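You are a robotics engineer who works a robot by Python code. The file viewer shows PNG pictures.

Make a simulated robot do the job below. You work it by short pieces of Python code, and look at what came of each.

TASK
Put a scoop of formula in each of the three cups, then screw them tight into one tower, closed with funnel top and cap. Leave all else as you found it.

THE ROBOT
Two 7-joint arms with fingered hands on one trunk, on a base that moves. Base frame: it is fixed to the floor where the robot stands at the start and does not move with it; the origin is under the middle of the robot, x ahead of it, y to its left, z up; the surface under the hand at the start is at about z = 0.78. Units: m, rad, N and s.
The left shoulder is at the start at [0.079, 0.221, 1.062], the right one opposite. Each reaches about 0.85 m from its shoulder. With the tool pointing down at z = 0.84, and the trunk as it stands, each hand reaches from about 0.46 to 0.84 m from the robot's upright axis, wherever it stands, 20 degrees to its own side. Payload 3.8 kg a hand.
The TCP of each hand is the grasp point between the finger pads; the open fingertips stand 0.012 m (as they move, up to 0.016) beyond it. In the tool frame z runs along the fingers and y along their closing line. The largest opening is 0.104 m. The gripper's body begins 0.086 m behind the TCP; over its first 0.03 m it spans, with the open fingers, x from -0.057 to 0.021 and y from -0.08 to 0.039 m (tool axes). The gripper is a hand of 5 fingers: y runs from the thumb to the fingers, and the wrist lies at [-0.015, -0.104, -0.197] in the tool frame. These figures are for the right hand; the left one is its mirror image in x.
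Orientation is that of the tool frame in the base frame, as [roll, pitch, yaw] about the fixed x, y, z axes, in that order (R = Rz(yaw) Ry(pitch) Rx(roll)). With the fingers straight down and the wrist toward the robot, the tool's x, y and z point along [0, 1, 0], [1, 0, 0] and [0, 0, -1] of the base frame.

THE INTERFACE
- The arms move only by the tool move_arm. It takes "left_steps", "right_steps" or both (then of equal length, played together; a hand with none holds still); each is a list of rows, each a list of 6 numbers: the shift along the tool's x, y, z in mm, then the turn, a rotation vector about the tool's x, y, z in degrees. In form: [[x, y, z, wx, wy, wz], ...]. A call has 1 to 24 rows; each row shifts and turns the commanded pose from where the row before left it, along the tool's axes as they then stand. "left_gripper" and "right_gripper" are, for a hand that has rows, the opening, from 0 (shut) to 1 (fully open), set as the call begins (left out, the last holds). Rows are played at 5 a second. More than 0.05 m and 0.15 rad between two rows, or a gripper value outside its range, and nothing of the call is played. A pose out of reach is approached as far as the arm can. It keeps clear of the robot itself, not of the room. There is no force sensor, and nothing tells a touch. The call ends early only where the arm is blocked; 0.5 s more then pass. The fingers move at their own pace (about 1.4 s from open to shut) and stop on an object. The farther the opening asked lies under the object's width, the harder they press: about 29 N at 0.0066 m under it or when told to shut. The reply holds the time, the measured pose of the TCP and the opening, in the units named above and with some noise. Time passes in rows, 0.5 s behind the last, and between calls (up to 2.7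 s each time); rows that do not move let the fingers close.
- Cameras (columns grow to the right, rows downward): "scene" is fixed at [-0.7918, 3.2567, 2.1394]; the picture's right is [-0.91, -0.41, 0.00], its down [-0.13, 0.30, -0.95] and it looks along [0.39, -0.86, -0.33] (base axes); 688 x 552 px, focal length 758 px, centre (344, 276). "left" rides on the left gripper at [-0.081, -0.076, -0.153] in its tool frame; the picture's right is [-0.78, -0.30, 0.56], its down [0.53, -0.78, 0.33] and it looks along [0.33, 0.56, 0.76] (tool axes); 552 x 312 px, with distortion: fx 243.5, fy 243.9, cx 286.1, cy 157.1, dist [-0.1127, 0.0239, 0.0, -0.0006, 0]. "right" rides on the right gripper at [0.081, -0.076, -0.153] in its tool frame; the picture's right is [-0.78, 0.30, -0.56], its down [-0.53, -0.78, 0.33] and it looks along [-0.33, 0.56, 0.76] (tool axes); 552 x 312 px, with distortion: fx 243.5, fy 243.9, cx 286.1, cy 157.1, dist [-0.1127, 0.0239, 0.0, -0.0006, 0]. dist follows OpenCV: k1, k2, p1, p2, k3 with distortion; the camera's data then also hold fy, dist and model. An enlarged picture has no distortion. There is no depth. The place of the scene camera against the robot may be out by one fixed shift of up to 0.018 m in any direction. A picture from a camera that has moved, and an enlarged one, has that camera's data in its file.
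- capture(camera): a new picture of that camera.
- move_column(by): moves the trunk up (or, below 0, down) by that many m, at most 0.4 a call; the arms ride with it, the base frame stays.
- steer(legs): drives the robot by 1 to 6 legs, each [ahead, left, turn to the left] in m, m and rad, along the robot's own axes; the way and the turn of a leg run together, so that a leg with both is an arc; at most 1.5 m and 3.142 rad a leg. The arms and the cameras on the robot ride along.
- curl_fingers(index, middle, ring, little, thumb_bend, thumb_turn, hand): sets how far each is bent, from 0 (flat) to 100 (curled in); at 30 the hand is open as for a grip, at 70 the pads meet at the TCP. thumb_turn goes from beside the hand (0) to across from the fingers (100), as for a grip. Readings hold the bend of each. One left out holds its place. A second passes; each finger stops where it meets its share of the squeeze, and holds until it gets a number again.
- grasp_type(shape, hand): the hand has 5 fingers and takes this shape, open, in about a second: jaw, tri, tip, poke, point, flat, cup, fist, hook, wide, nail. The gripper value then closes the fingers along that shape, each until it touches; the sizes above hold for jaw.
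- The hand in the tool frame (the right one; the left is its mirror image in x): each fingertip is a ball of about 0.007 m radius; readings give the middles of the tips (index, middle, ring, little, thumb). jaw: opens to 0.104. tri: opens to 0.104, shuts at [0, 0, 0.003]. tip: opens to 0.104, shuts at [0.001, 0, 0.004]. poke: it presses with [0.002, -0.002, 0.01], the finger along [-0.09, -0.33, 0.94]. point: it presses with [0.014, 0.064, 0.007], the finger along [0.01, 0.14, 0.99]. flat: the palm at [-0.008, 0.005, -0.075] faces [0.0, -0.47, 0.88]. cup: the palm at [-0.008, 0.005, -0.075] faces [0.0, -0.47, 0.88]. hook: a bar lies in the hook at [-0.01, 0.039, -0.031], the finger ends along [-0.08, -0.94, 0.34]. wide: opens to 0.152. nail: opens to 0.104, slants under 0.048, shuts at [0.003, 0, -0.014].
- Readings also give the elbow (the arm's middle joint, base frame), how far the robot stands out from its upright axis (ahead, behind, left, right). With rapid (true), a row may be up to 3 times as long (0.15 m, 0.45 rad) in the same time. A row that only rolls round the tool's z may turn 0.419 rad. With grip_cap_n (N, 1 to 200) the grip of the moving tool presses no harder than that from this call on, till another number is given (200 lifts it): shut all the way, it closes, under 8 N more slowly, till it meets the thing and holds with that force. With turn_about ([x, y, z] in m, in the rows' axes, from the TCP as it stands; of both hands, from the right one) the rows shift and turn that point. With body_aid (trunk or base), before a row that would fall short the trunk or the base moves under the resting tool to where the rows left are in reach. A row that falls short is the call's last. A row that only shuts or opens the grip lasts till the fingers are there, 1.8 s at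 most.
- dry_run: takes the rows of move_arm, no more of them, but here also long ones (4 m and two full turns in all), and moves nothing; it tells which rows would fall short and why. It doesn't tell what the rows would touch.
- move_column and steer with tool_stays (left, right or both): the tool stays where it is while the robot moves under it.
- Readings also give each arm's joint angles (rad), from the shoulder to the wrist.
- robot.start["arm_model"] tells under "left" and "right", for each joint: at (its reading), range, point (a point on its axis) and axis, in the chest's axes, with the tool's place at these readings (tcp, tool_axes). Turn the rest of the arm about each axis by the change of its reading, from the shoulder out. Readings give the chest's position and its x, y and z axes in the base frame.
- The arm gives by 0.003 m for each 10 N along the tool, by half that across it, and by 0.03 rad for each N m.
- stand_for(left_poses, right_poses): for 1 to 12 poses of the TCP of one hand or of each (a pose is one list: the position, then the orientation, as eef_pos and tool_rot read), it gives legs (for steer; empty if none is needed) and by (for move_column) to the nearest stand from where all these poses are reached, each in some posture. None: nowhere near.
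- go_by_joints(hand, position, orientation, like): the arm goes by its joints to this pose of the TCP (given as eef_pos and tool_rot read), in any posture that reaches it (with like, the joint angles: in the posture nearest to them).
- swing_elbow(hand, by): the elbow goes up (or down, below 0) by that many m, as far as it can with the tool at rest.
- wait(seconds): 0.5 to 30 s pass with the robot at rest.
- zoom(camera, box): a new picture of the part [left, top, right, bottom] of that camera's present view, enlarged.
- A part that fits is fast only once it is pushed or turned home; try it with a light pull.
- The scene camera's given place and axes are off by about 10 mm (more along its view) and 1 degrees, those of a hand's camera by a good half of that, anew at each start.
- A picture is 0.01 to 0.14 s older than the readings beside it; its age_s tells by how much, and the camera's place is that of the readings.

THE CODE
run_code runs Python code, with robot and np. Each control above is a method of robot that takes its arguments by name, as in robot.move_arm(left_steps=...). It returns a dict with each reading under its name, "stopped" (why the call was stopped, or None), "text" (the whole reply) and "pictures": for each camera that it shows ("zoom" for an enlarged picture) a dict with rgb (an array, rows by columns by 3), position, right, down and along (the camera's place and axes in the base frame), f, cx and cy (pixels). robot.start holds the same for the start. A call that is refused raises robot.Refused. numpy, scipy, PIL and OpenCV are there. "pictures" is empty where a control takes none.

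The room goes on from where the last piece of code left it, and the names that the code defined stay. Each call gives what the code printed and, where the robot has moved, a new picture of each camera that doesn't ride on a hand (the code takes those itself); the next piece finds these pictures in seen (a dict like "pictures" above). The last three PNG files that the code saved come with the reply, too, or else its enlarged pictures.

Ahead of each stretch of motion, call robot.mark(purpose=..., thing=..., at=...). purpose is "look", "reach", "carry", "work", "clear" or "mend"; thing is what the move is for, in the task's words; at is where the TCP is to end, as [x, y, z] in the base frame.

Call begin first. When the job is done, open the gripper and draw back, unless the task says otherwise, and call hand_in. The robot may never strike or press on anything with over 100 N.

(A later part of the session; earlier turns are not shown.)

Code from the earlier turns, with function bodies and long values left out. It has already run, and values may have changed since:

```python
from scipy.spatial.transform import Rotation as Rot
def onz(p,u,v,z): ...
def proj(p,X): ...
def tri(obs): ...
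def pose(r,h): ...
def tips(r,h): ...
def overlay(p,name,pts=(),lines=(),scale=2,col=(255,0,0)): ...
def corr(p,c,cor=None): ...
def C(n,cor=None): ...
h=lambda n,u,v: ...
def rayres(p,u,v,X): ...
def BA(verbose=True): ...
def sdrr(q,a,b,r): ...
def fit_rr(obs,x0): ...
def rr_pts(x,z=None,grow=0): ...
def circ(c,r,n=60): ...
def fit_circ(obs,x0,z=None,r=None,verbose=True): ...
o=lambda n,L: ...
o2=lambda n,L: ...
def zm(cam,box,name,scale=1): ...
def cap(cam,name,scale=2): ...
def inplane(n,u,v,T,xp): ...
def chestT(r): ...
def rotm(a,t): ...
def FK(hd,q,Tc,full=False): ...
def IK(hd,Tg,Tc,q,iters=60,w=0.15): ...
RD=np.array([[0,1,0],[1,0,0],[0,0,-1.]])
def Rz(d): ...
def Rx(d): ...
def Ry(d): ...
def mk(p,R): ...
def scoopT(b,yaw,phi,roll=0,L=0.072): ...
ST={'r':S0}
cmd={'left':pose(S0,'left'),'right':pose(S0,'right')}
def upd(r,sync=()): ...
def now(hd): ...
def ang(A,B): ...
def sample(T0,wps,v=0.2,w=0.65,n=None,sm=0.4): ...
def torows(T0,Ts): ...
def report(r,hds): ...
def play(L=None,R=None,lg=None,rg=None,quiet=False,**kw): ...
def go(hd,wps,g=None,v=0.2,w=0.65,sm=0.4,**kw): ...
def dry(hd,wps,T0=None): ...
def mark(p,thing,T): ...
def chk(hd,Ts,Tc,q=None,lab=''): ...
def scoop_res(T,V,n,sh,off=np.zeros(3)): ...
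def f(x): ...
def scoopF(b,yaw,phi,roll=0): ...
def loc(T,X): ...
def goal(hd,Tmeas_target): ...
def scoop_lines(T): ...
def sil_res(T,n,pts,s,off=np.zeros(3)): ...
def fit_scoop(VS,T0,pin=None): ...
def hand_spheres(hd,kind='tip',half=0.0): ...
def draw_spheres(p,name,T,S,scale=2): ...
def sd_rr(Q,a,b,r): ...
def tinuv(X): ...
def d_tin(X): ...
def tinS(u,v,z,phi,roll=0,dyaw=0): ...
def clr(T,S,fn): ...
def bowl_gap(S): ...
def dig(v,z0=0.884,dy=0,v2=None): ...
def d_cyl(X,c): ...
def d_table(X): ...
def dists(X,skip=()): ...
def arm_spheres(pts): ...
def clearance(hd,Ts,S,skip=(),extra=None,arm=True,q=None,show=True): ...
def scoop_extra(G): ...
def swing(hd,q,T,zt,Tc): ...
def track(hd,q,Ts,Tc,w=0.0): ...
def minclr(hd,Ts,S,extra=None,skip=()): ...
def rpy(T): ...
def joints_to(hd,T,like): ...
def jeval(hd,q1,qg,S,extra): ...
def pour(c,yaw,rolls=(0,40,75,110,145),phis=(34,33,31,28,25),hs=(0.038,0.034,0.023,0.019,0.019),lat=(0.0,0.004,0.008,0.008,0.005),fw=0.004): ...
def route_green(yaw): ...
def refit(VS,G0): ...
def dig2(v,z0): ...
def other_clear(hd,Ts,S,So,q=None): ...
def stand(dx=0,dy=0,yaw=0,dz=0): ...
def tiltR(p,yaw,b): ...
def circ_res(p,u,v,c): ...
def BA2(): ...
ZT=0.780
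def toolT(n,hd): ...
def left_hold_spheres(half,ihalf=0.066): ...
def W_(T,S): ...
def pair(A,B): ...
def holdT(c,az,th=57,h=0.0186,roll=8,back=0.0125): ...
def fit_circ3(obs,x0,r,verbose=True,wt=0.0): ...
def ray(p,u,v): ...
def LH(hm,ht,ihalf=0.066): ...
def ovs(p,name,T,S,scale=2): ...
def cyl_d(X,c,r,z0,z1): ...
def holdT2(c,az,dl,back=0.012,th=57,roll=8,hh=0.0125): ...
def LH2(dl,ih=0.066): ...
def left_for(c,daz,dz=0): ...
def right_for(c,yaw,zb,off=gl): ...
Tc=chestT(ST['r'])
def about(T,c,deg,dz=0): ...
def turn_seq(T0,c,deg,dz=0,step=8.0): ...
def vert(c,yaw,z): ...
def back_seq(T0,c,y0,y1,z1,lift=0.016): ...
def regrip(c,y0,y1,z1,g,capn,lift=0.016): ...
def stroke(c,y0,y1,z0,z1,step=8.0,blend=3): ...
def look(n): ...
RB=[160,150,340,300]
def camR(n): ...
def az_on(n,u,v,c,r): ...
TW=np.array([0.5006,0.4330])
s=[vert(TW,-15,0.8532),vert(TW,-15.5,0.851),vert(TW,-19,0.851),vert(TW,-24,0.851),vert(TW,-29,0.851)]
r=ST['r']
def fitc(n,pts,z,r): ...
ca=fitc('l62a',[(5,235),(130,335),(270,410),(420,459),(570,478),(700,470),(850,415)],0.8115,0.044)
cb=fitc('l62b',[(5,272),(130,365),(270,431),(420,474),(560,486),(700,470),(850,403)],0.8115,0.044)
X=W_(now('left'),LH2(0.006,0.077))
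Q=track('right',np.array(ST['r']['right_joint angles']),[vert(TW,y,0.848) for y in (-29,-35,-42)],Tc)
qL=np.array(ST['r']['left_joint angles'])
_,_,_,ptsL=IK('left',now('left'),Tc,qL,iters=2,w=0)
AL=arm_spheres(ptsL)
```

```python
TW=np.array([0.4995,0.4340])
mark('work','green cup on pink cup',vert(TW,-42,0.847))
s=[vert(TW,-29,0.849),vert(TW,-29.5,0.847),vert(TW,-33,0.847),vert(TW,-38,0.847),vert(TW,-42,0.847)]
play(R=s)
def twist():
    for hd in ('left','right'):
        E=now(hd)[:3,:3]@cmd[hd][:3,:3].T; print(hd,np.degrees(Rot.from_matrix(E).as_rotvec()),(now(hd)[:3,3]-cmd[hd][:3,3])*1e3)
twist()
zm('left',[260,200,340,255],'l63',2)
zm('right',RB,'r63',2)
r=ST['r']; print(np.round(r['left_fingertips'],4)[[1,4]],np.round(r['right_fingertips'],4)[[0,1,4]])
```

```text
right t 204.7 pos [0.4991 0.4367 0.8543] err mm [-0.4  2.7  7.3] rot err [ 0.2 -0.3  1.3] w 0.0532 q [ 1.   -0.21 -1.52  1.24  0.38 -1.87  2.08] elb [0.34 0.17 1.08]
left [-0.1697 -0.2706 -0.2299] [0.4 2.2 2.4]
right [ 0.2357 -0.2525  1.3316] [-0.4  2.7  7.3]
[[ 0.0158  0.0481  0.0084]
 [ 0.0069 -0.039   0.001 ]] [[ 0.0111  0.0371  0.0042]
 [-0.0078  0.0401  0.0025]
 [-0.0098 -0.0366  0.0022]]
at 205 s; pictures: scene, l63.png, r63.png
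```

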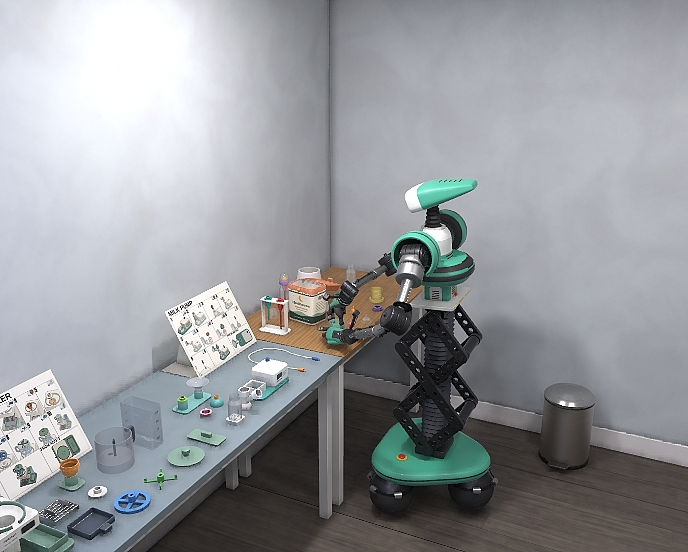

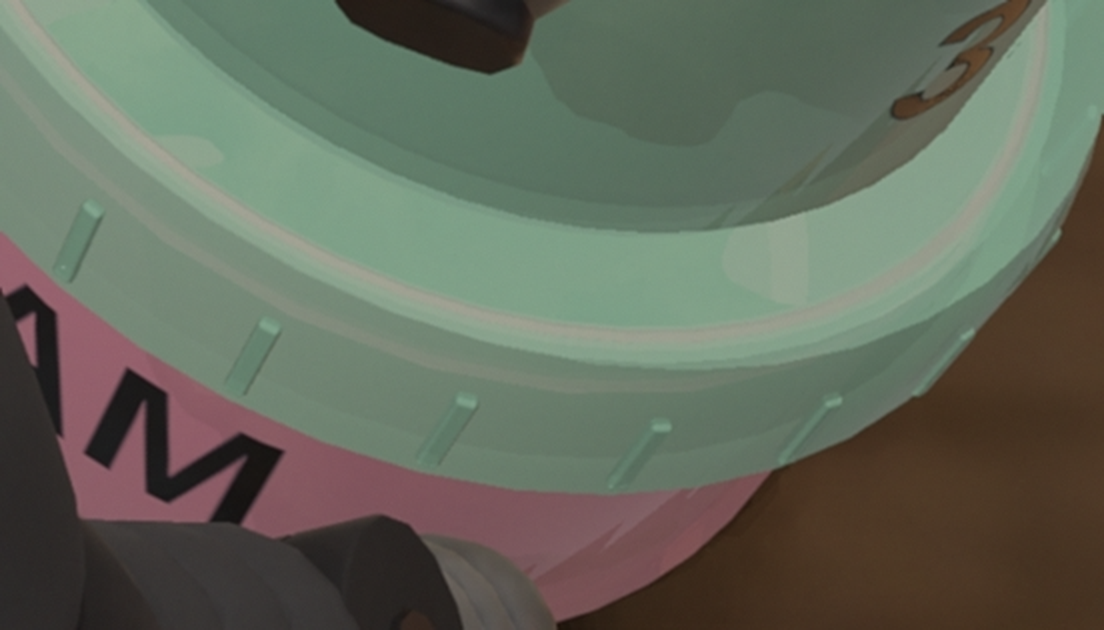

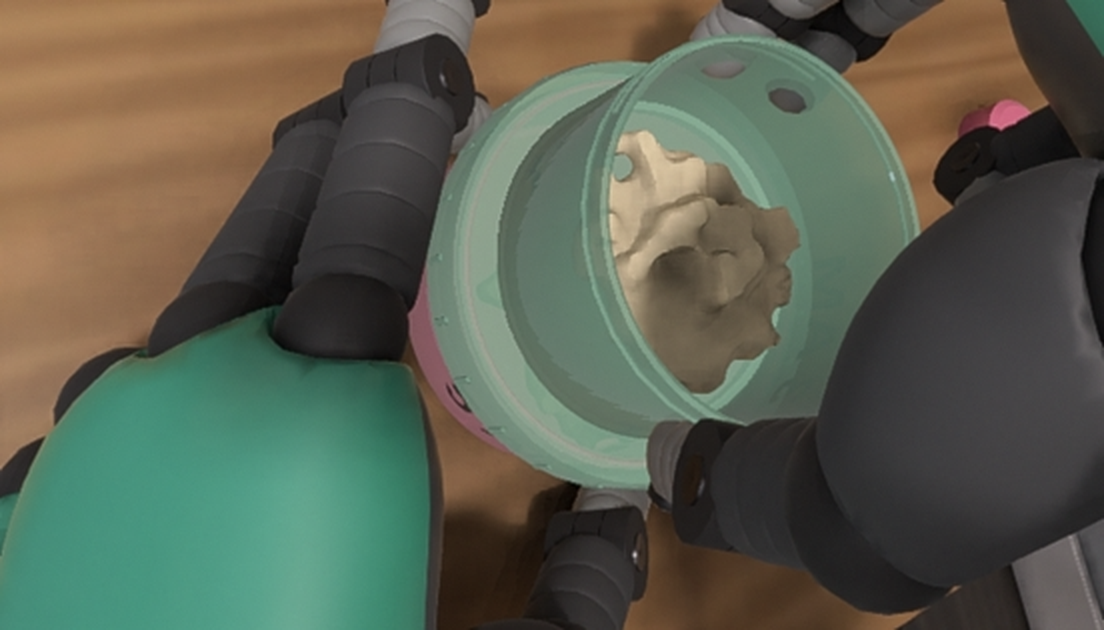

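```python
cc=fitc('l63',[(5,237),(130,340),(270,420),(420,470),(600,492),(750,478),(850,440)],0.8115,0.044); print(cc)
print([az_on('l63',u,v,cc,0.0445)[0] for u,v in [(92,206),(269,324),(466,399),(660,424)]],[az_on('l63',u,v,cc,0.0398)[0] for u,v in [(283,449),(128,369),(25,284)]])
TW=cc.copy()
def tower_d(X,c,upto='yellow'):
    d={'pink':cyl_d(X,c,0.04,0.78,0.82),'gsk':cyl_d(X,c,0.044,0.8115,0.8235),'gb':cyl_d(X,c,0.035,0.82,0.8665),'ysk':cyl_d(X,c,0.039,0.857,0.870),'yb':cyl_d(X,c,0.0305,0.87,0.92)}
    return d
for th,roll,zt,back in ((57,8,0.835,0.0),(57,8,0.835,0.003),(62,8,0.835,0.001),(65,6,0.836,0.001),(52,8,0.834,0.0)):
    R=Rz(-75+90)@RD@Ry(-th)@Rz(roll); pc=np.array([0.0055,0.0,0.0035]); T=mk(np.r_[TW,zt]-back*np.array([0.259,-0.966,0])-R@pc,R)
    S=LH(0.039-0.007,0.041-0.007,0.077); X=W_(T,S); D=tower_d(X,TW)
    print(th,roll,zt,back,'tips z',X[[0,56],2].round(4),{k:'%d/%d/%d/%d'%tuple(1e3*v[a:b].min() for a,b in ((3,15),(15,30),(30,56),(59,None))) for k,v in D.items()})
    print('   ',[pair(W_(vert(TW,y,0.912),hand_spheres('right','tri',0.037)),X) for y in (145,125,105,85,65,45,25,5,-15)])
```

```text
[0.4962 0.4337]
[(135.1, 0.8201), (149.8, 0.82), (164.4, 0.8201), (178.9, 0.8203)] [(156.4, 0.8029), (141.7, 0.8027), (130.1, 0.8027)]
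57 8 0.835 0.0 tips z [0.8347 0.8351] {'pink': '15/48/12/15', 'gsk': '11/42/8/12', 'gb': '0/16/2/0', 'ysk': '2/11/8/0', 'yb': '17/17/24/13'}
    ['13(12,69)', '10(12,72)', '4(12,71)', '4(0,71)', '5(0,71)', '11(0,27)', '18(0,26)', '26(0,24)', '24(46,68)']
57 8 0.835 0.003 tips z [0.8347 0.8351] {'pink': '15/48/13/16', 'gsk': '11/43/9/12', 'gb': '1/18/5/1', 'ysk': '4/13/10/1', 'yb': '18/19/25/15'}
    ['15(12,69)', '12(12,72)', '6(12,71)', '7(0,71)', '8(0,71)', '13(0,27)', '19(0,26)', '28(0,24)', '26(46,67)']
62 8 0.835 0.001 tips z [0.8347 0.835 ] {'pink': '14/47/10/14', 'gsk': '10/42/5/10', 'gb': '1/18/3/0', 'ysk': '5/13/12/2', 'yb': '20/21/28/16'}
    ['21(12,69)', '17(12,72)', '11(12,71)', '12(0,71)', '13(0,71)', '17(0,27)', '23(0,26)', '31(0,23)', '30(46,67)']
65 6 0.836 0.001 tips z [0.8345 0.8373] {'pink': '13/46/8/16', 'gsk': '9/41/3/12', 'gb': '1/19/4/0', 'ysk': '6/15/14/2', 'yb': '21/23/29/16'}
    ['23(12,69)', '21(12,72)', '16(12,71)', '16(0,71)', '17(0,71)', '21(0,27)', '27(0,26)', '34(0,23)', '32(46,67)']
52 8 0.834 0.0 tips z [0.8337 0.8341] {'pink': '15/47/15/15', 'gsk': '11/42/10/12', 'gb': '0/15/2/0', 'ysk': '1/10/5/0', 'yb': '15/14/21/12'}
    ['7(12,70)', '3(12,72)', '-1(12,71)', '0(0,71)', '-1(0,71)', '6(0,28)', '14(0,27)', '23(0,24)', '19(46,68)']
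at 205 s; pictures: none, as the robot has not moved
```

```python
def cfgB(th,roll,zmid,back,rt,az=-75,show=True):
    R=Rz(az+90)@RD@Ry(-th)@Rz(roll); f=np.array([np.cos(np.radians(az)),np.sin(np.radians(az)),0]); s_=np.array([-f[1],f[0],0])
    yi,ym,yt=0.039,0.048,-(rt+0.005)
    pts=np.array([[-0.006,yi,0.004],[0.011,ym,0.004],[0,yt,0.003]])@R.T
    fc=(pts[0]+pts[1])/2; line=(fc+pts[2])/2
    p=np.r_[TW,0]-f*(line@f+back); p[2]=zmid-pts[1,2]; T=mk(p,R)
    S=LH(ym-0.007,-yt-0.007,yi-0.007); X=W_(T,S); D=tower_d(X,TW)
    if show:
        print(th,roll,zmid,back,rt,'tips z',(pts[:,2]+p[2]).round(4),'fwd',((pts+p-np.r_[TW,0])@f).round(4),{k:'%d/%d/%d/%d'%tuple(1e3*v[a:b].min() for a,b in ((3,15),(18,30),(30,56),(59,None))) for k,v in D.items()})
        print('   ',[pair(W_(vert(TW,y,0.912),hand_spheres('right','tri',0.037)),X) for y in (145,125,105,85,65,45,25,5,-15)])
    return T
for a in ((62,-3,0.8175,0.001,0.035),(57,-3,0.8175,0.001,0.035),(62,-6,0.8175,0.001,0.035),(62,8,0.8175,0.002,0.044),(68,-3,0.8175,0.002,0.035)): cfgB(*a)
```

```text
62 -3 0.8175 0.001 0.035 tips z [0.8329 0.8175 0.8317] fwd [ 0.0019 -0.0063  0.0002] {'pink': '5/12/1/11', 'gsk': '0/8/-3/7', 'gb': '9/0/5/0', 'ysk': '20/5/23/2', 'yb': '34/20/39/17'}
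    ['23(12,69)', '23(0,69)', '24(12,71)', '24(0,72)', '25(0,71)', '33(0,71)', '41(0,26)', '42(46,66)', '33(46,67)']
57 -3 0.8175 0.001 0.035 tips z [0.8321 0.8175 0.8311] fwd [ 0.0023 -0.0072  0.0005] {'pink': '5/12/3/11', 'gsk': '0/8/-1/8', 'gb': '9/0/5/-1', 'ysk': '17/3/20/0', 'yb': '31/17/35/14'}
    ['17(12,70)', '17(0,69)', '16(12,72)', '16(0,72)', '18(0,71)', '27(0,71)', '36(0,27)', '37(46,66)', '27(46,68)']
62 -6 0.8175 0.001 0.035 tips z [0.8333 0.8175 0.8358] fwd [ 0.001  -0.0074  0.0012] {'pink': '4/12/1/15', 'gsk': '0/8/-2/11', 'gb': '8/0/5/-1', 'ysk': '20/5/21/0', 'yb': '34/20/37/14'}
    ['20(12,69)', '20(0,69)', '21(0,70)', '23(0,72)', '24(0,71)', '33(0,71)', '41(0,26)', '38(46,66)', '29(46,67)']
62 8 0.8175 0.002 0.044 tips z [0.8313 0.8175 0.8157] fwd [ 0.0045 -0.0028 -0.0049] {'pink': '5/10/1/2', 'gsk': '0/7/-2/-2', 'gb': '9/-1/6/6', 'ysk': '20/4/30/15', 'yb': '35/19/45/29'}
    ['36(12,70)', '30(12,72)', '26(12,71)', '26(0,71)', '27(0,71)', '35(0,28)', '42(0,26)', '49(0,24)', '47(46,68)']
68 -3 0.8175 0.002 0.035 tips z [0.8337 0.8175 0.8323] fwd [ 0.0004 -0.0061 -0.0012] {'pink': '4/11/1/10', 'gsk': '0/7/-2/6', 'gb': '9/1/6/0', 'ysk': '24/8/28/6', 'yb': '39/23/43/21'}
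    ['31(12,69)', '32(0,68)', '32(12,71)', '33(0,71)', '34(0,71)', '40(0,27)', '46(0,26)', '48(46,66)', '40(46,67)']
at 205 s; pictures: none, as the robot has not moved
```

```python
def jawT(c,th=68,roll=7,zt=0.817,back=0.0,az=-75):
    R=Rz(az+90)@RD@Ry(-th)@Rz(roll); f=np.array([np.cos(np.radians(az)),np.sin(np.radians(az)),0])
    pts=np.array([[0,-0.049,0.003],[0.011,0.048,0.004]])@R.T; m=pts.mean(0)
    p=np.r_[c,0]-m-f*back; p[2]=zt-m[2]; return mk(p,R)
for th,roll,az in ((68,7,-75),(72,7,-75),(64,7,-75)):
    T=jawT(TW,th,roll,az=az)
    for half in (0.052,0.040):
        X=W_(T,hand_spheres('left','jaw',half)); D=tower_d(X,TW)
        print(th,half,T[:3,3],'tips z',X[[0,12,24,36,48],2].round(4),'table %d'%((X[:,2]-X[:,3]-ZT).min()*1e3),{k:'/'.join('%d'%(1e3*v[a:b].min()) for a,b in ((0,12),(12,24),(24,36),(36,48),(48,60),(60,None))) for k,v in D.items() if k!='yb'})
    print('   ',[pair(W_(vert(TW,y,0.912),hand_spheres('right','tri',0.037)),X) for y in (145,125,105,85,65,45,25,5,-15)])
LJ=jawT(TW); LJ0=LJ.copy(); LJ0[:3,3]+=-0.058*np.array([0.259,-0.966,0])+[0,0,0.006]
Ls=sample(cmd['left'],[(LJ0,0.08),(LJ,0.06)])
print(track('left',np.array(ST['r']['left_joint angles']),Ls,Tc)[[0,len(Ls)//2,-1]].round(2))
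YEL=np.array([0.5217,-0.1083]); 
for yw in (0,30,60):
    Rs=sample(cmd['right'],[(vert(TW,-38,0.895),0.1),(vert([0.50,0.33],-20,0.915),0.25),(vert(YEL,yw,0.885),0.25)])
    Rs2=sample(Rs[-1],[(vert(YEL,yw,0.837),0.08),(vert(YEL,yw,0.88),0.1),(vert([0.50,0.25],110,0.945),0.2),(vert(TW,145,0.94),0.2),(vert(TW,145,0.915),0.1)])
    Q=track('right',np.array(ST['r']['right_joint angles']),Rs+Rs2,Tc); print(yw,len(Rs),len(Rs2)); print(Q[[len(Rs)//2,len(Rs)-1,len(Rs)+len(Rs2)//2,-1]].round(2), Q[:,-1].max())
```

```text
68 0.052 [0.4957 0.4348 0.8234] tips z [0.8341 0.8185 0.8043 0.7961 0.8156] table 9 {'pink': '15/10/14/22/6/35', 'gsk': '10/6/11/22/1/30', 'gb': '10/14/21/34/10/26', 'ysk': '9/23/39/55/17/22'}
68 0.04 [0.4957 0.4348 0.8234] tips z [0.8328 0.8171 0.803  0.7948 0.817 ] table 7 {'pink': '7/0/3/12/-1/35', 'gsk': '2/-3/2/15/-5/30', 'gb': '2/5/14/27/3/26', 'ysk': '6/21/38/53/15/22'}
    ['42(12,59)', '37(12,60)', '32(12,60)', '32(0,60)', '33(0,60)', '40(0,10)', '46(0,9)', '51(0,6)', '51(46,57)']
72 0.052 [0.4956 0.4352 0.8233] tips z [0.8346 0.8185 0.8037 0.7942 0.8156] table 7 {'pink': '15/10/14/22/5/34', 'gsk': '10/6/11/23/1/29', 'gb': '11/15/22/35/10/29', 'ysk': '11/25/42/58/20/25'}
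72 0.04 [0.4956 0.4352 0.8233] tips z [0.8332 0.8172 0.8023 0.7928 0.817 ] table 5 {'pink': '7/0/3/11/-1/34', 'gsk': '2/-3/3/16/-5/29', 'gb': '3/5/15/28/3/29', 'ysk': '8/24/41/56/18/25'}
    ['47(12,59)', '42(12,60)', '38(12,60)', '38(0,60)', '39(0,60)', '44(0,9)', '48(0,7)', '53(0,5)', '55(46,57)']
64 0.052 [0.4958 0.4343 0.8235] tips z [0.8336 0.8184 0.805  0.7982 0.8157] table 11 {'pink': '15/10/15/23/6/36', 'gsk': '10/6/11/22/1/31', 'gb': '9/14/21/34/10/22', 'ysk': '7/20/35/51/15/18'}
64 0.04 [0.4958 0.4343 0.8235] tips z [0.8322 0.8171 0.8037 0.7969 0.817 ] table 9 {'pink': '6/0/3/12/-1/36', 'gsk': '2/-3/2/14/-6/31', 'gb': '2/5/14/27/2/22', 'ysk': '4/19/34/50/12/18'}
    ['36(12,59)', '31(12,61)', '26(12,60)', '26(0,60)', '27(0,60)', '35(0,60)', '42(0,9)', '48(0,7)', '46(46,58)']
[[-0.11  0.95 -0.65  1.82  0.94  0.12  0.84  1.06  0.  ]
 [ 0.03  1.13 -0.89  1.76  0.88  0.44  1.17  1.1   0.  ]
 [ 0.04  1.   -0.85  1.76  0.91  0.33  1.05  1.06  0.  ]]
0 16 28
[[ 1.1   0.85 -1.5   2.2   0.45 -1.52  1.61  1.14  0.  ]
 [ 1.08  1.59 -1.52  1.96  0.92 -0.56  0.73  1.23  0.  ]
 [ 1.18  1.26 -1.45  1.98  1.67 -0.78 -0.58  1.19  0.  ]
 [ 1.31 -0.05 -1.49  0.95  1.91 -1.46 -1.59  1.16  0.  ]] 1.9061144627151672e-08
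30 16 24
[[ 1.12  0.92 -1.52  2.22  0.47 -1.37  1.46  1.15  0.  ]
 [ 1.17  1.56 -1.58  1.77  1.83 -0.53 -0.55  1.23  0.  ]
 [ 1.27  1.18 -1.52  1.88  1.86 -0.89 -0.91  1.2   0.  ]
 [ 1.34 -0.05 -1.55  0.95  1.97 -1.43 -1.6   1.16  0.  ]] 1.5414851590823997e-07
60 18 23
[[ 1.15  1.04 -1.54  2.23  0.53 -1.15  1.24  1.16  0.  ]
 [ 1.22  1.43 -1.58  1.52  2.23 -0.88 -1.33  1.21  0.  ]
 [ 1.34  1.15 -1.58  1.8   1.99 -0.98 -1.15  1.2   0.  ]
 [ 1.37 -0.05 -1.59  0.95  2.02 -1.41 -1.61  1.17  0.  ]] 2.2542651662414617e-07
at 205 s; pictures: none, as the robot has not moved
```

```python
mark('clear','pink cup',LJ0)
r=upd(robot.curl_fingers(middle=24,thumb_bend=24,thumb_turn=96,hand='left'))
print(r['left_bend'],np.round(r['left_fingertips'],4)[[1,4]],np.round(tips(r,'left'),4)[[1,4]]); twist()
zm('left',[260,200,340,255],'l64',2)
TW=np.array([0.4970,0.4340])
LJ=jawT(TW,65,7); LJ[:3,3]+=-0.002*LJ[:3,1]
fw=np.array([0.259,-0.966,0])
LJ0=LJ.copy(); LJ0[:3,3]+=-0.058*fw+[0,0,0.004]
Lm=cmd['left'].copy(); Lm[:3,3]+=-0.025*fw+[0,0,0.010]
Ls=sample(cmd['left'],[(Lm,0.05),(LJ0,0.06)])
c0=now('right')[:2,3]
Rs=[vert(c0,-41,0.852),vert(c0,-40,0.856)]
Rs+=sample(Rs[-1],[(vert(c0,-38,0.893),0.08),(vert([0.50,0.33],-15,0.915),0.22),(vert(YEL,65,0.885),0.25)])
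Q=track('right',np.array(ST['r']['right_joint angles']),Rs,Tc); print(len(Rs),Q[:,1].max(),Q[:,-1].max())
SRo=hand_spheres('right','tri',0.042)
clearance('right',Rs[5:],SRo,skip=('pink','green'))
SL0=LH(0.062,0.062,0.077)
print([int(1e3*min(v.min() for k,v in tower_d(W_(T,SL0),TW).items() if k in('pink','gsk','gb'))) for T in Ls])
N=len(Rs); print([pair(W_(b,SRo),W_(a,SL0)) for a,b in zip(Ls+[Ls[-1]]*N,Rs)][:10])
```

```text
[9.0, 24.0, 100.0, 100.0, 27.0, 94.0] [[ 0.011   0.0692  0.0019]
 [-0.0062 -0.0646  0.0002]] [[0.556  0.4576 0.8012]
 [0.4252 0.4246 0.8006]]
left [-0.2268 -0.1445  0.1526] [-1.4  0.7  1.4]
right [ 0.4479 -0.4447  0.5866] [-0.6  2.2  6.7]
21 1.4592156581188656 2.0097924864883286e-07
73:gteat/h12 73:gteat/h12 78:gteat/h0 81:gteat/h0 80:tin/h12 68:tin/h14 58:tin/h13 48:tin/h13 43:tin/h13 53:tin/h13 65:oteat/h0 68:yellow/h46 41:yellow/h46 34:yellow/h46 33:yellow/h46 35:yellow/h12 | margin 0.08 err 0.000
[4, 7, 13, 20, 26, 32, 36, 38]
['10(46,68)', '15(46,68)', '22(46,67)', '32(46,67)', '47(46,66)', '71(46,62)', '97(46,56)', '127(46,56)', '160(46,56)', '198(46,56)']
at 207 s; pictures: scene, l64.png
```

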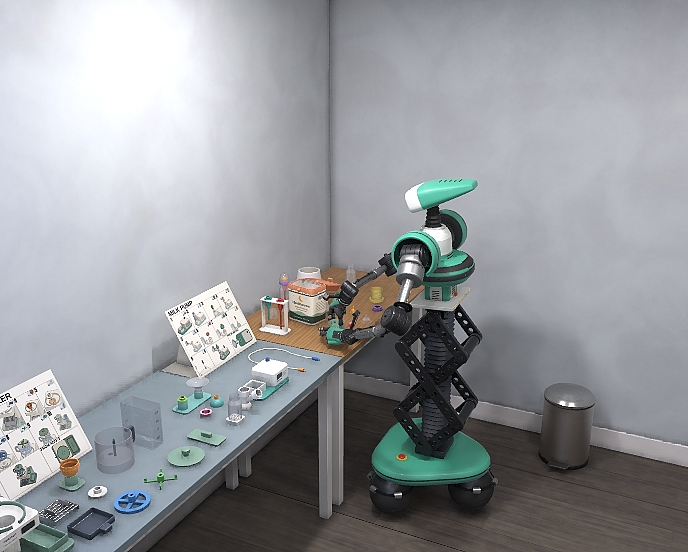

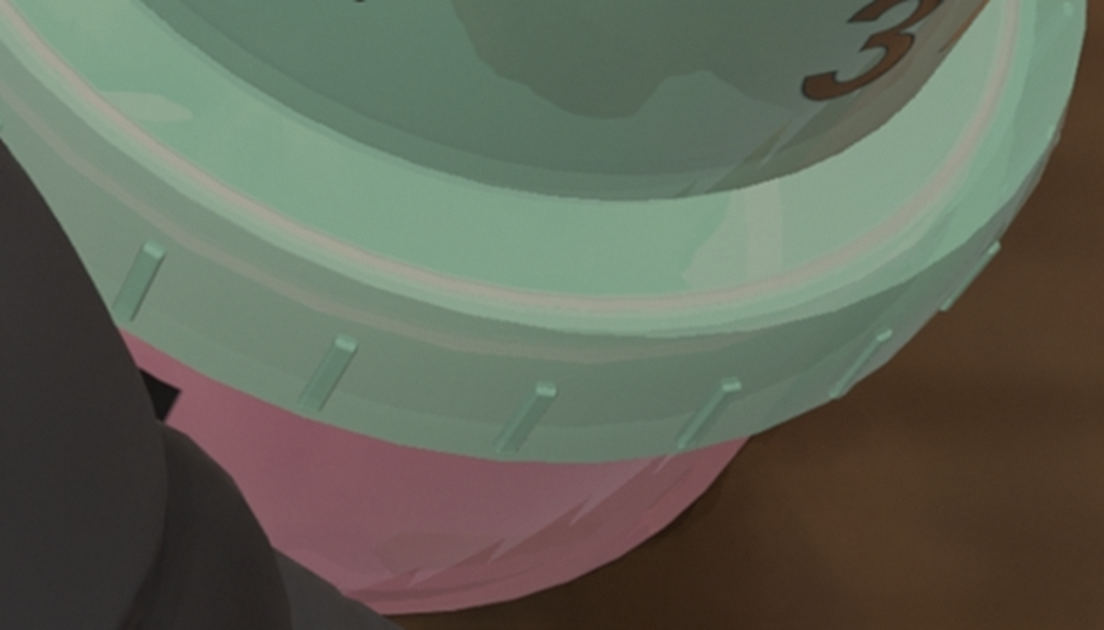

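```python
c_=fitc('l64',[(120,327),(250,392),(400,443),(560,463),(700,452),(850,395)],0.8115,0.044)
print(c_,az_on('l64',152,247,c_,0.0445)[0],az_on('l64',180,392,c_,0.0398)[0],'before: rib 149.8, M 156.4')
mark('reach','yellow cup',vert(YEL,65,0.885))
play(L=Ls,R=Rs,rg=0.80)
r=upd(robot.grasp_type(shape='jaw',hand='left')); print(r['left_shape'],np.round(r['left_fingertips'],4))
cap('left','l65'); zm('right',[140,150,330,310],'r65',2)
overlay(C('r65'),'r65.png',[],[circ([YEL[0],YEL[1],0.842],0.0305),circ([YEL[0],YEL[1],0.78],0.039)],2)
overlay(C('l65'),'l65.png',[],[circ([TW[0],TW[1],0.8665],0.035),circ([TW[0],TW[1],0.8115],0.044),circ([TW[0],TW[1],0.78],0.0388)],2)
```

```text
[0.4987 0.4333] (143.4, 0.8198) (150.1, 0.8024) before: rib 149.8, M 156.4
left t 212.1 pos [0.4788 0.4929 0.8285] err mm [-0.8  2.5  1.2] rot err [-0.2  0.1 -0.4] w 0.1354 q [-0.01  1.17 -0.84  1.79  0.88  0.4   1.16] elb [0.13 0.78 1.1 ]
right t 212.1 pos [ 0.5241 -0.1093  0.883 ] err mm [ 2.4 -1.  -2. ] rot err [ 0.5 -0.2  0.1] w 0.0826 q [ 1.18  1.39 -1.53  1.45  2.25 -0.96 -1.44] elb [ 0.19 -0.2   1.21]
jaw [[-0.006   0.059   0.0028]
 [ 0.0109  0.0593  0.0041]
 [ 0.0281  0.0533  0.0019]
 [ 0.0428  0.0476 -0.014 ]
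 [-0.0002 -0.0593  0.002 ]]
at 213 s; pictures: scene, r65.png, l65.png
```

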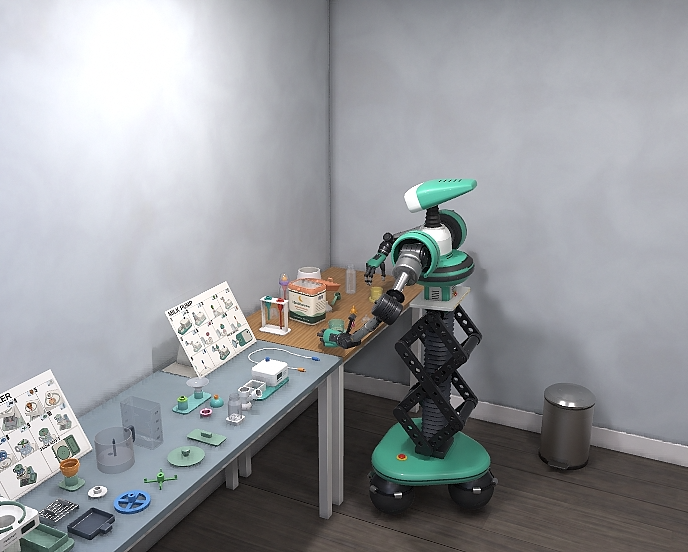

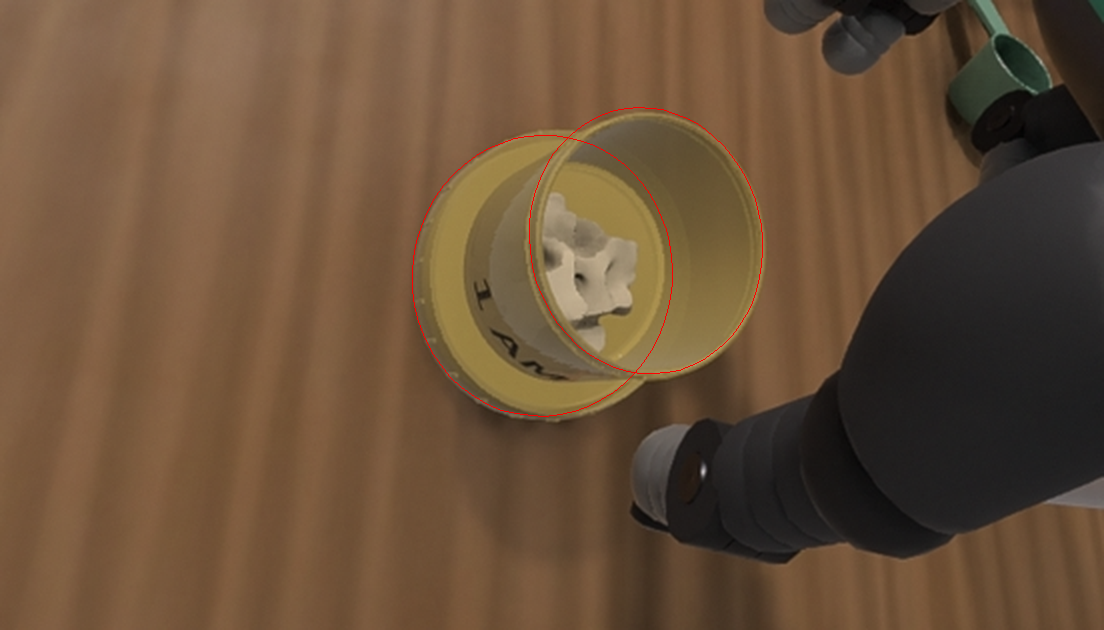

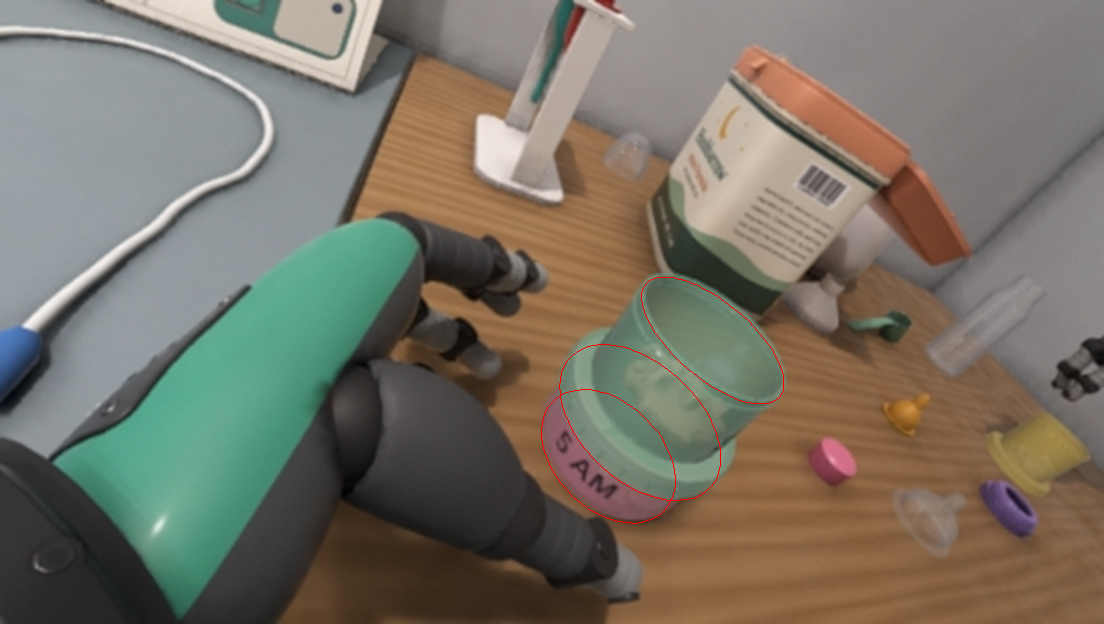

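```python
xy=fit_circ(o2('r65',[(645,110),(585,127),(545,175),(528,245),(545,315),(595,365),(655,380),(715,360),(755,305),(764,240),(745,170),(700,123)]),[0.52,-0.108,0.842,0.0305],z=0.842)
xs=fit_circ(o2('r65',[(450,183),(420,235),(414,290),(430,350),(470,397),(540,421),(600,408)]),[0.52,-0.108,0.78,0.039],z=0.78)
zm('left',[255,125,405,275],'l66',2)
overlay(C('l66'),'l66.png',[],[circ([TW[0],TW[1],0.8665],0.035),circ([TW[0],TW[1],0.8115],0.044),circ([TW[0],TW[1],0.78],0.0388)],2)
```

```text
[ 0.5221 -0.1092  0.842   0.031 ] [-0.2 -0.2 -0.5  0.1  0.6  0.2 -0.1  0.  -0.3 -0.5  0.5  0.8]
[ 0.5228 -0.1091  0.78    0.0396] [-0.1  0.2 -0.   0.  -0.  -0.1  0.1]
at 213 s; pictures: l66.png
```

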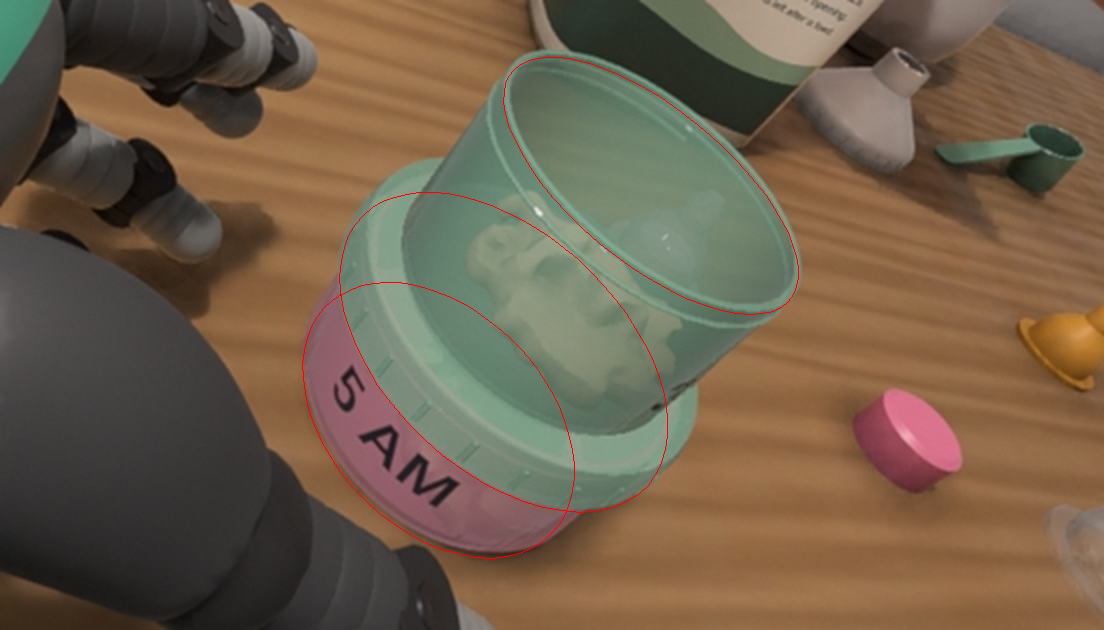

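```python
YEL=np.array([0.5224,-0.1091]); TW=np.array([0.4975,0.4342])
print(now('left')[:3,3]-cmd['left'][:3,3],now('right')[:3,3]-cmd['right'][:3,3])
LJ=jawT(TW,65,7); LJ[:3,3]+=-0.002*LJ[:3,1]
GL=LJ.copy(); GL[:3,3]-=[-0.0005,0.0015,0.001]
GR=vert(YEL,65,0.8365); GR[:3,3]-=0.7*(now('right')[:3,3]-cmd['right'][:3,3])
mark('reach','yellow cup, and the tower to hold it',GR)
play(L=sample(cmd['left'],[GL],v=0.055),R=sample(cmd['right'],[GR],v=0.06))
print(np.round(tips(ST['r'],'left'),4))
play(L=[cmd['left']],R=[cmd['right']],lg=0.0,rg=0.0,grip_cap_n=20)
r=ST['r']; print(np.round(r['left_fingertips'],4)); tp=tips(r,'left'); print(np.round(tp,4),np.linalg.norm(tp[:,:2]-TW,axis=1))
print(np.round(r['right_fingertips'],4)[[0,1,4]])
zm('left',[200,90,400,300],'l67',2); zm('right',RB,'r67',2)
```

```text
[-0.0007  0.0025  0.0013] [ 0.0024 -0.0011 -0.002 ]
left t 215.0 pos [0.4963 0.4335 0.822 ] err mm [ 0.6  0.4 -0.3] rot err [-0.2  0.1 -0.4] w 0.1041 q [-0.01  0.98 -0.77  1.8   0.91  0.24  1.  ] elb [0.13 0.76 1.06]
right t 215.0 pos [ 0.5218 -0.1091  0.835 ] err mm [ 1.1 -0.8 -2.9] rot err [ 0.1 -0.3  0.2] w 0.0826 q [ 1.19  1.32 -1.66  1.37  2.34 -0.87 -1.55] elb [ 0.21 -0.19  1.19]
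[[0.5543 0.4403 0.8326]
 [0.5551 0.4465 0.8169]
 [0.5552 0.457  0.8047]
 [0.5474 0.4807 0.7968]
 [0.439  0.4197 0.8149]]
left t 217.1 pos [0.4964 0.4337 0.822 ] err mm [ 0.7  0.6 -0.3] rot err [-0.2  0.1 -0.4] w 0.0765 q [-0.01  0.98 -0.77  1.8   0.91  0.24  1.  ] elb [0.13 0.76 1.06]
right t 217.1 pos [ 0.5218 -0.1091  0.8351] err mm [ 1.1 -0.8 -2.8] rot err [ 0.1 -0.3  0.2] w 0.0496 q [ 1.19  1.32 -1.66  1.37  2.34 -0.87 -1.55] elb [ 0.21 -0.19  1.19]
[[-0.006   0.0401  0.0039]
 [ 0.011   0.048   0.0044]
 [ 0.0282  0.0416 -0.0002]
 [ 0.0427  0.0525 -0.0172]
 [-0.0015 -0.0473  0.0022]]
[[0.5363 0.4357 0.8301]
 [0.5443 0.4443 0.8154]
 [0.5372 0.4545 0.8012]
 [0.544  0.4779 0.7964]
 [0.4508 0.4216 0.8173]] [0.0388 0.0478 0.0445 0.0638 0.0483]
[[ 0.0099  0.0336  0.0037]
 [-0.0091  0.0328  0.0038]
 [-0.0005 -0.0333  0.0031]]
at 217 s; pictures: scene, l67.png, r67.png
```

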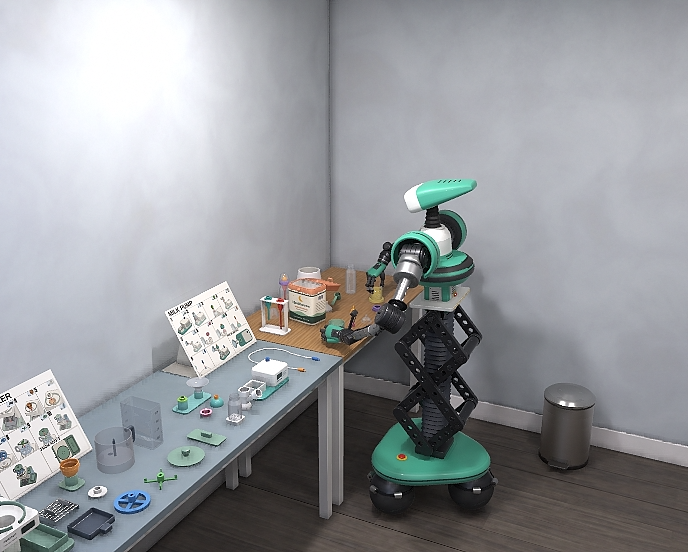

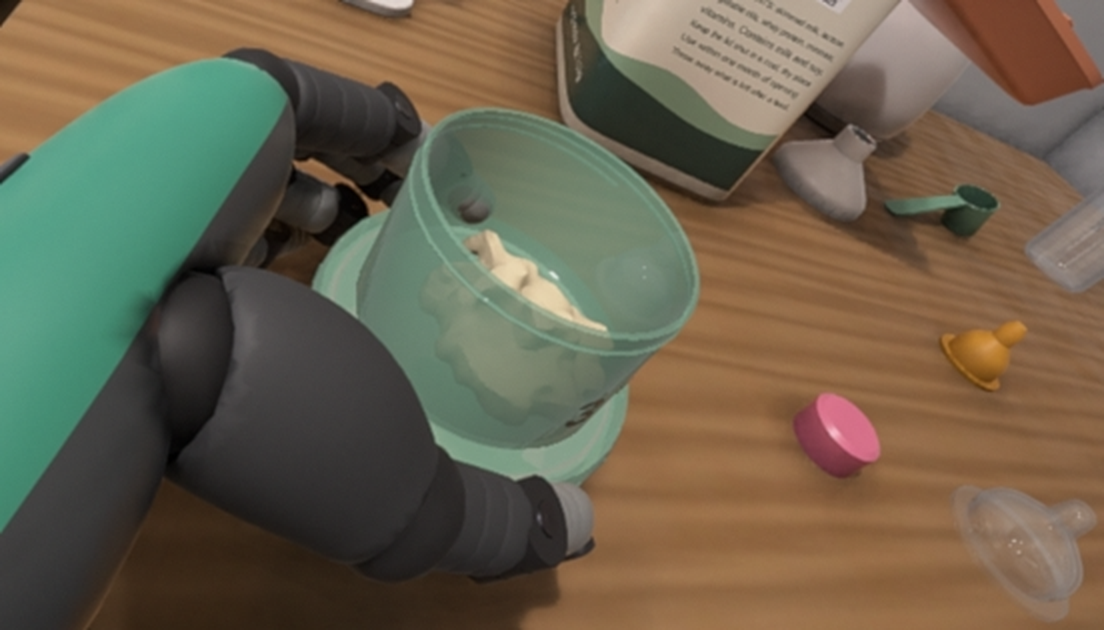

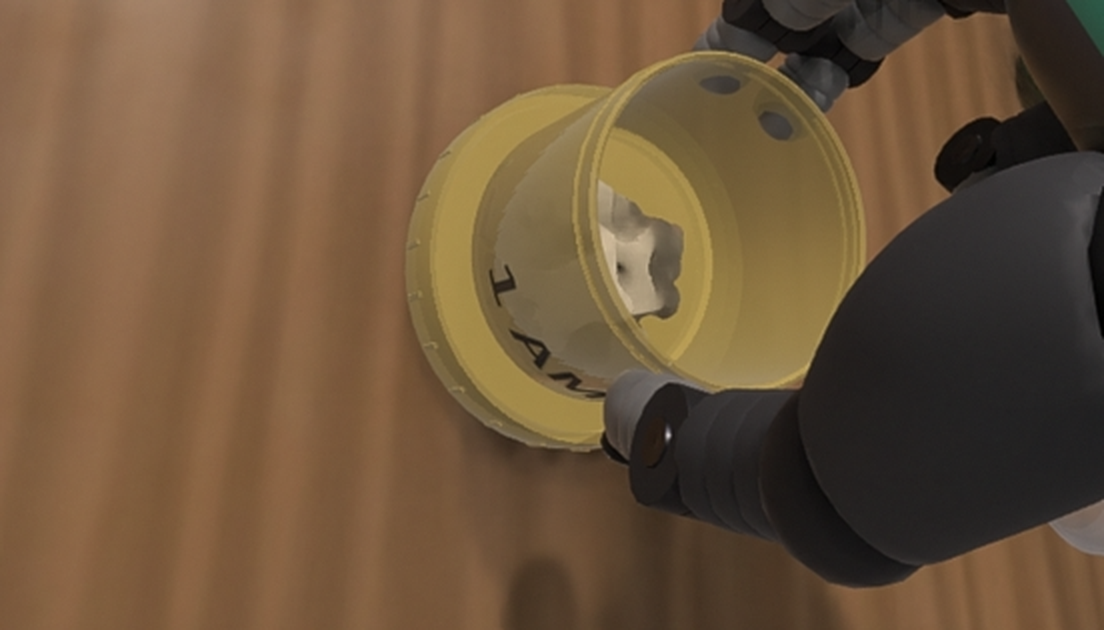

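```python
gr=o2('l67',[(485,109),(550,118),(615,155),(670,212),(698,280),(685,323),(640,341),(570,327),(500,286),(445,222),(420,160),(440,121)])
xg=fit_circ3(gr,[0.4975,0.434,0.8675,0,0],0.0352); xg2=fit_circ(gr,[0.4975,0.434,0.8675,0.035],z=0.8672)
yr=o2('r67',[(720,51),(660,63),(610,100),(580,165),(577,240),(603,315),(650,365),(780,72),(835,125),(865,210),(860,275)])
xy=fit_circ3(yr,[0.522,-0.109,0.842,0,0],0.031)
xs=fit_circ(o2('r67',[(440,158),(412,215),(406,280),(425,350),(465,408),(520,441),(580,451)]),[0.52,-0.108,0.78,0.039],z=0.78,r=0.0396)
print(loc(now('right'),xy[:3]),loc(now('right'),xs[:3]))
yl=loc(now('right'),xs[:3])
H=vert(TW,145,0.8675+0.012+0.0555)
Rs=sample(cmd['right'],[(vert(YEL,67,0.875),0.08),(vert([0.505,0.12],100,0.945),0.2),(vert(TW-[0,0.03],142,0.945),0.2),(H,0.08)])
Q=track('right',np.array(ST['r']['right_joint angles']),Rs,Tc); print(len(Rs),Q[:,:7].max(0).round(2),Q[:,:7].min(0).round(2),Q[:,-1].max())
SY=np.array([[0.032*np.cos(a),0.032*np.sin(a),0.048,0.009] for a in np.linspace(0,2*np.pi,16,endpoint=False)])
SRc=np.r_[hand_spheres('right','tri',0.027),SY]
clearance('right',Rs[2:],SRc,skip=('pink','green','yellow','yellow_sk'))
XL=W_(now('left'),hand_spheres('left','jaw',0.04)); print([pair(W_(b,SRc),XL) for b in Rs[-7:]])
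Q=track('right',Q[-1,:7],[vert(TW,y,0.917) for y in np.arange(145,-41,-5)],Tc); print(Q[::4].round(2))
```

```text
[0.4971 0.4349 0.8668] tilt deg [ 0.3 -1.3] [-1.   0.4  0.2 -0.3 -0.1  0.2  0.1 -0.1  0.  -0.5  0.8  0.1  0.  -0. ]
[0.4968 0.4354 0.8672 0.0354] [-0.8  1.2  0.7 -0.6 -0.7 -0.   0.4  0.4  0.3 -0.8  0.2 -0.2]
[ 0.5253 -0.1065  0.8351] tilt deg [ 4.6 -5.9] [ 0.1 -0.1  0.2 -0.1 -0.1  0.1  0.  -0.2  0.1  0.1 -0.1  0.  -0. ]
[ 0.522  -0.1076  0.78    0.0396] [-0.1  0.2  0.1 -0.2  0.  -0.2  0.1]
[-0.002   0.0038  0.0001] [0.0007 0.0012 0.0551]
20 [ 1.44  1.37 -1.61  1.77  2.32 -0.88 -1.26] [ 1.2  -0.04 -1.66  0.98  2.04 -1.41 -1.6 ] 5.8608379192243904e-09
30:table/h79 44:table/h79 45:ring/h81 44:ring/h80 53:oteat/h84 52:oteat/h85 61:oteat/h87 64:tin/h87 65:cteat/h80 65:cteat/h79 68:cteat/h94 72:gteat/h87 69:gteat/h89 71:gteat/h90 76:gteat/h91 82:gteat/h92 85:gteat/h92 86:gteat/h92 | margin 0.37 err 0.000
['119(84,48)', '91(86,0)', '67(86,1)', '49(86,6)', '34(86,9)', '25(86,10)', '22(86,10)']
[[ 1.4  -0.06 -1.63  0.95  2.07 -1.4  -1.62  1.17  0.  ]
 [ 1.4   0.1  -1.65  1.2   2.02 -1.13 -1.26  1.18  0.  ]
 [ 1.45  0.22 -1.72  1.41  1.9  -0.86 -0.83  1.19  0.  ]
 [ 1.57  0.26 -1.87  1.59  1.65 -0.62 -0.23  1.22  0.  ]
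 [ 1.67  0.25 -1.98  1.72  1.19 -0.58  0.58  1.24  0.  ]
 [ 1.61  0.23 -1.93  1.79  0.86 -0.84  1.12  1.23  0.  ]
 [ 1.57  0.15 -1.89  1.79  0.76 -1.12  1.48  1.22  0.  ]
 [ 1.52  0.05 -1.85  1.72  0.77 -1.39  1.77  1.2   0.  ]
 [ 1.47 -0.06 -1.81  1.6   0.82 -1.61  2.01  1.19  0.  ]
 [ 1.41 -0.17 -1.76  1.42  0.88 -1.8   2.22  1.18  0.  ]]
at 217 s; pictures: none, as the robot has not moved
```

```python
TW=np.array([0.4971,0.4349])
H=vert(TW,145,0.8672+0.010+0.0551); H[:3,3]-=H[:3,:3]@np.array([0.0007,0.0010,0])+[0,0.0006,0]
Rs=sample(cmd['right'],[(vert(YEL,67,0.875),0.08),(vert([0.505,0.12],100,0.945),0.18),(vert(TW-[0,0.03],142,0.945),0.18),(H,0.07)])
mark('carry','yellow cup',H)
play(R=Rs)
r=ST['r']; print(np.round(r['right_fingertips'],4)[[0,1,4]],np.round(r['left_fingertips'],4))
zm('left',[240,50,400,230],'l68',2); zm('right',[170,150,330,290],'r68',2); zm('scene',[305,290,365,350],'s68',2)
```

```text
right t 222.1 pos [0.4966 0.4339 0.9311] err mm [-1.7 -0.4 -1.2] rot err [ 0.2  0.1 -0.1] w 0.0491 q [ 1.41 -0.04 -1.61  0.97  2.07 -1.41 -1.6 ] elb [0.4  0.13 1.18]
[[ 0.0088  0.0339  0.0042]
 [-0.0091  0.0328  0.0038]
 [-0.0005 -0.0333  0.0031]] [[-0.006   0.0401  0.0039]
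 [ 0.011   0.048   0.0044]
 [ 0.0282  0.0416 -0.0002]
 [ 0.0426  0.042  -0.0117]
 [ 0.0002 -0.0476  0.0028]]
at 222 s; pictures: scene, l68.png, r68.png, s68.png
```

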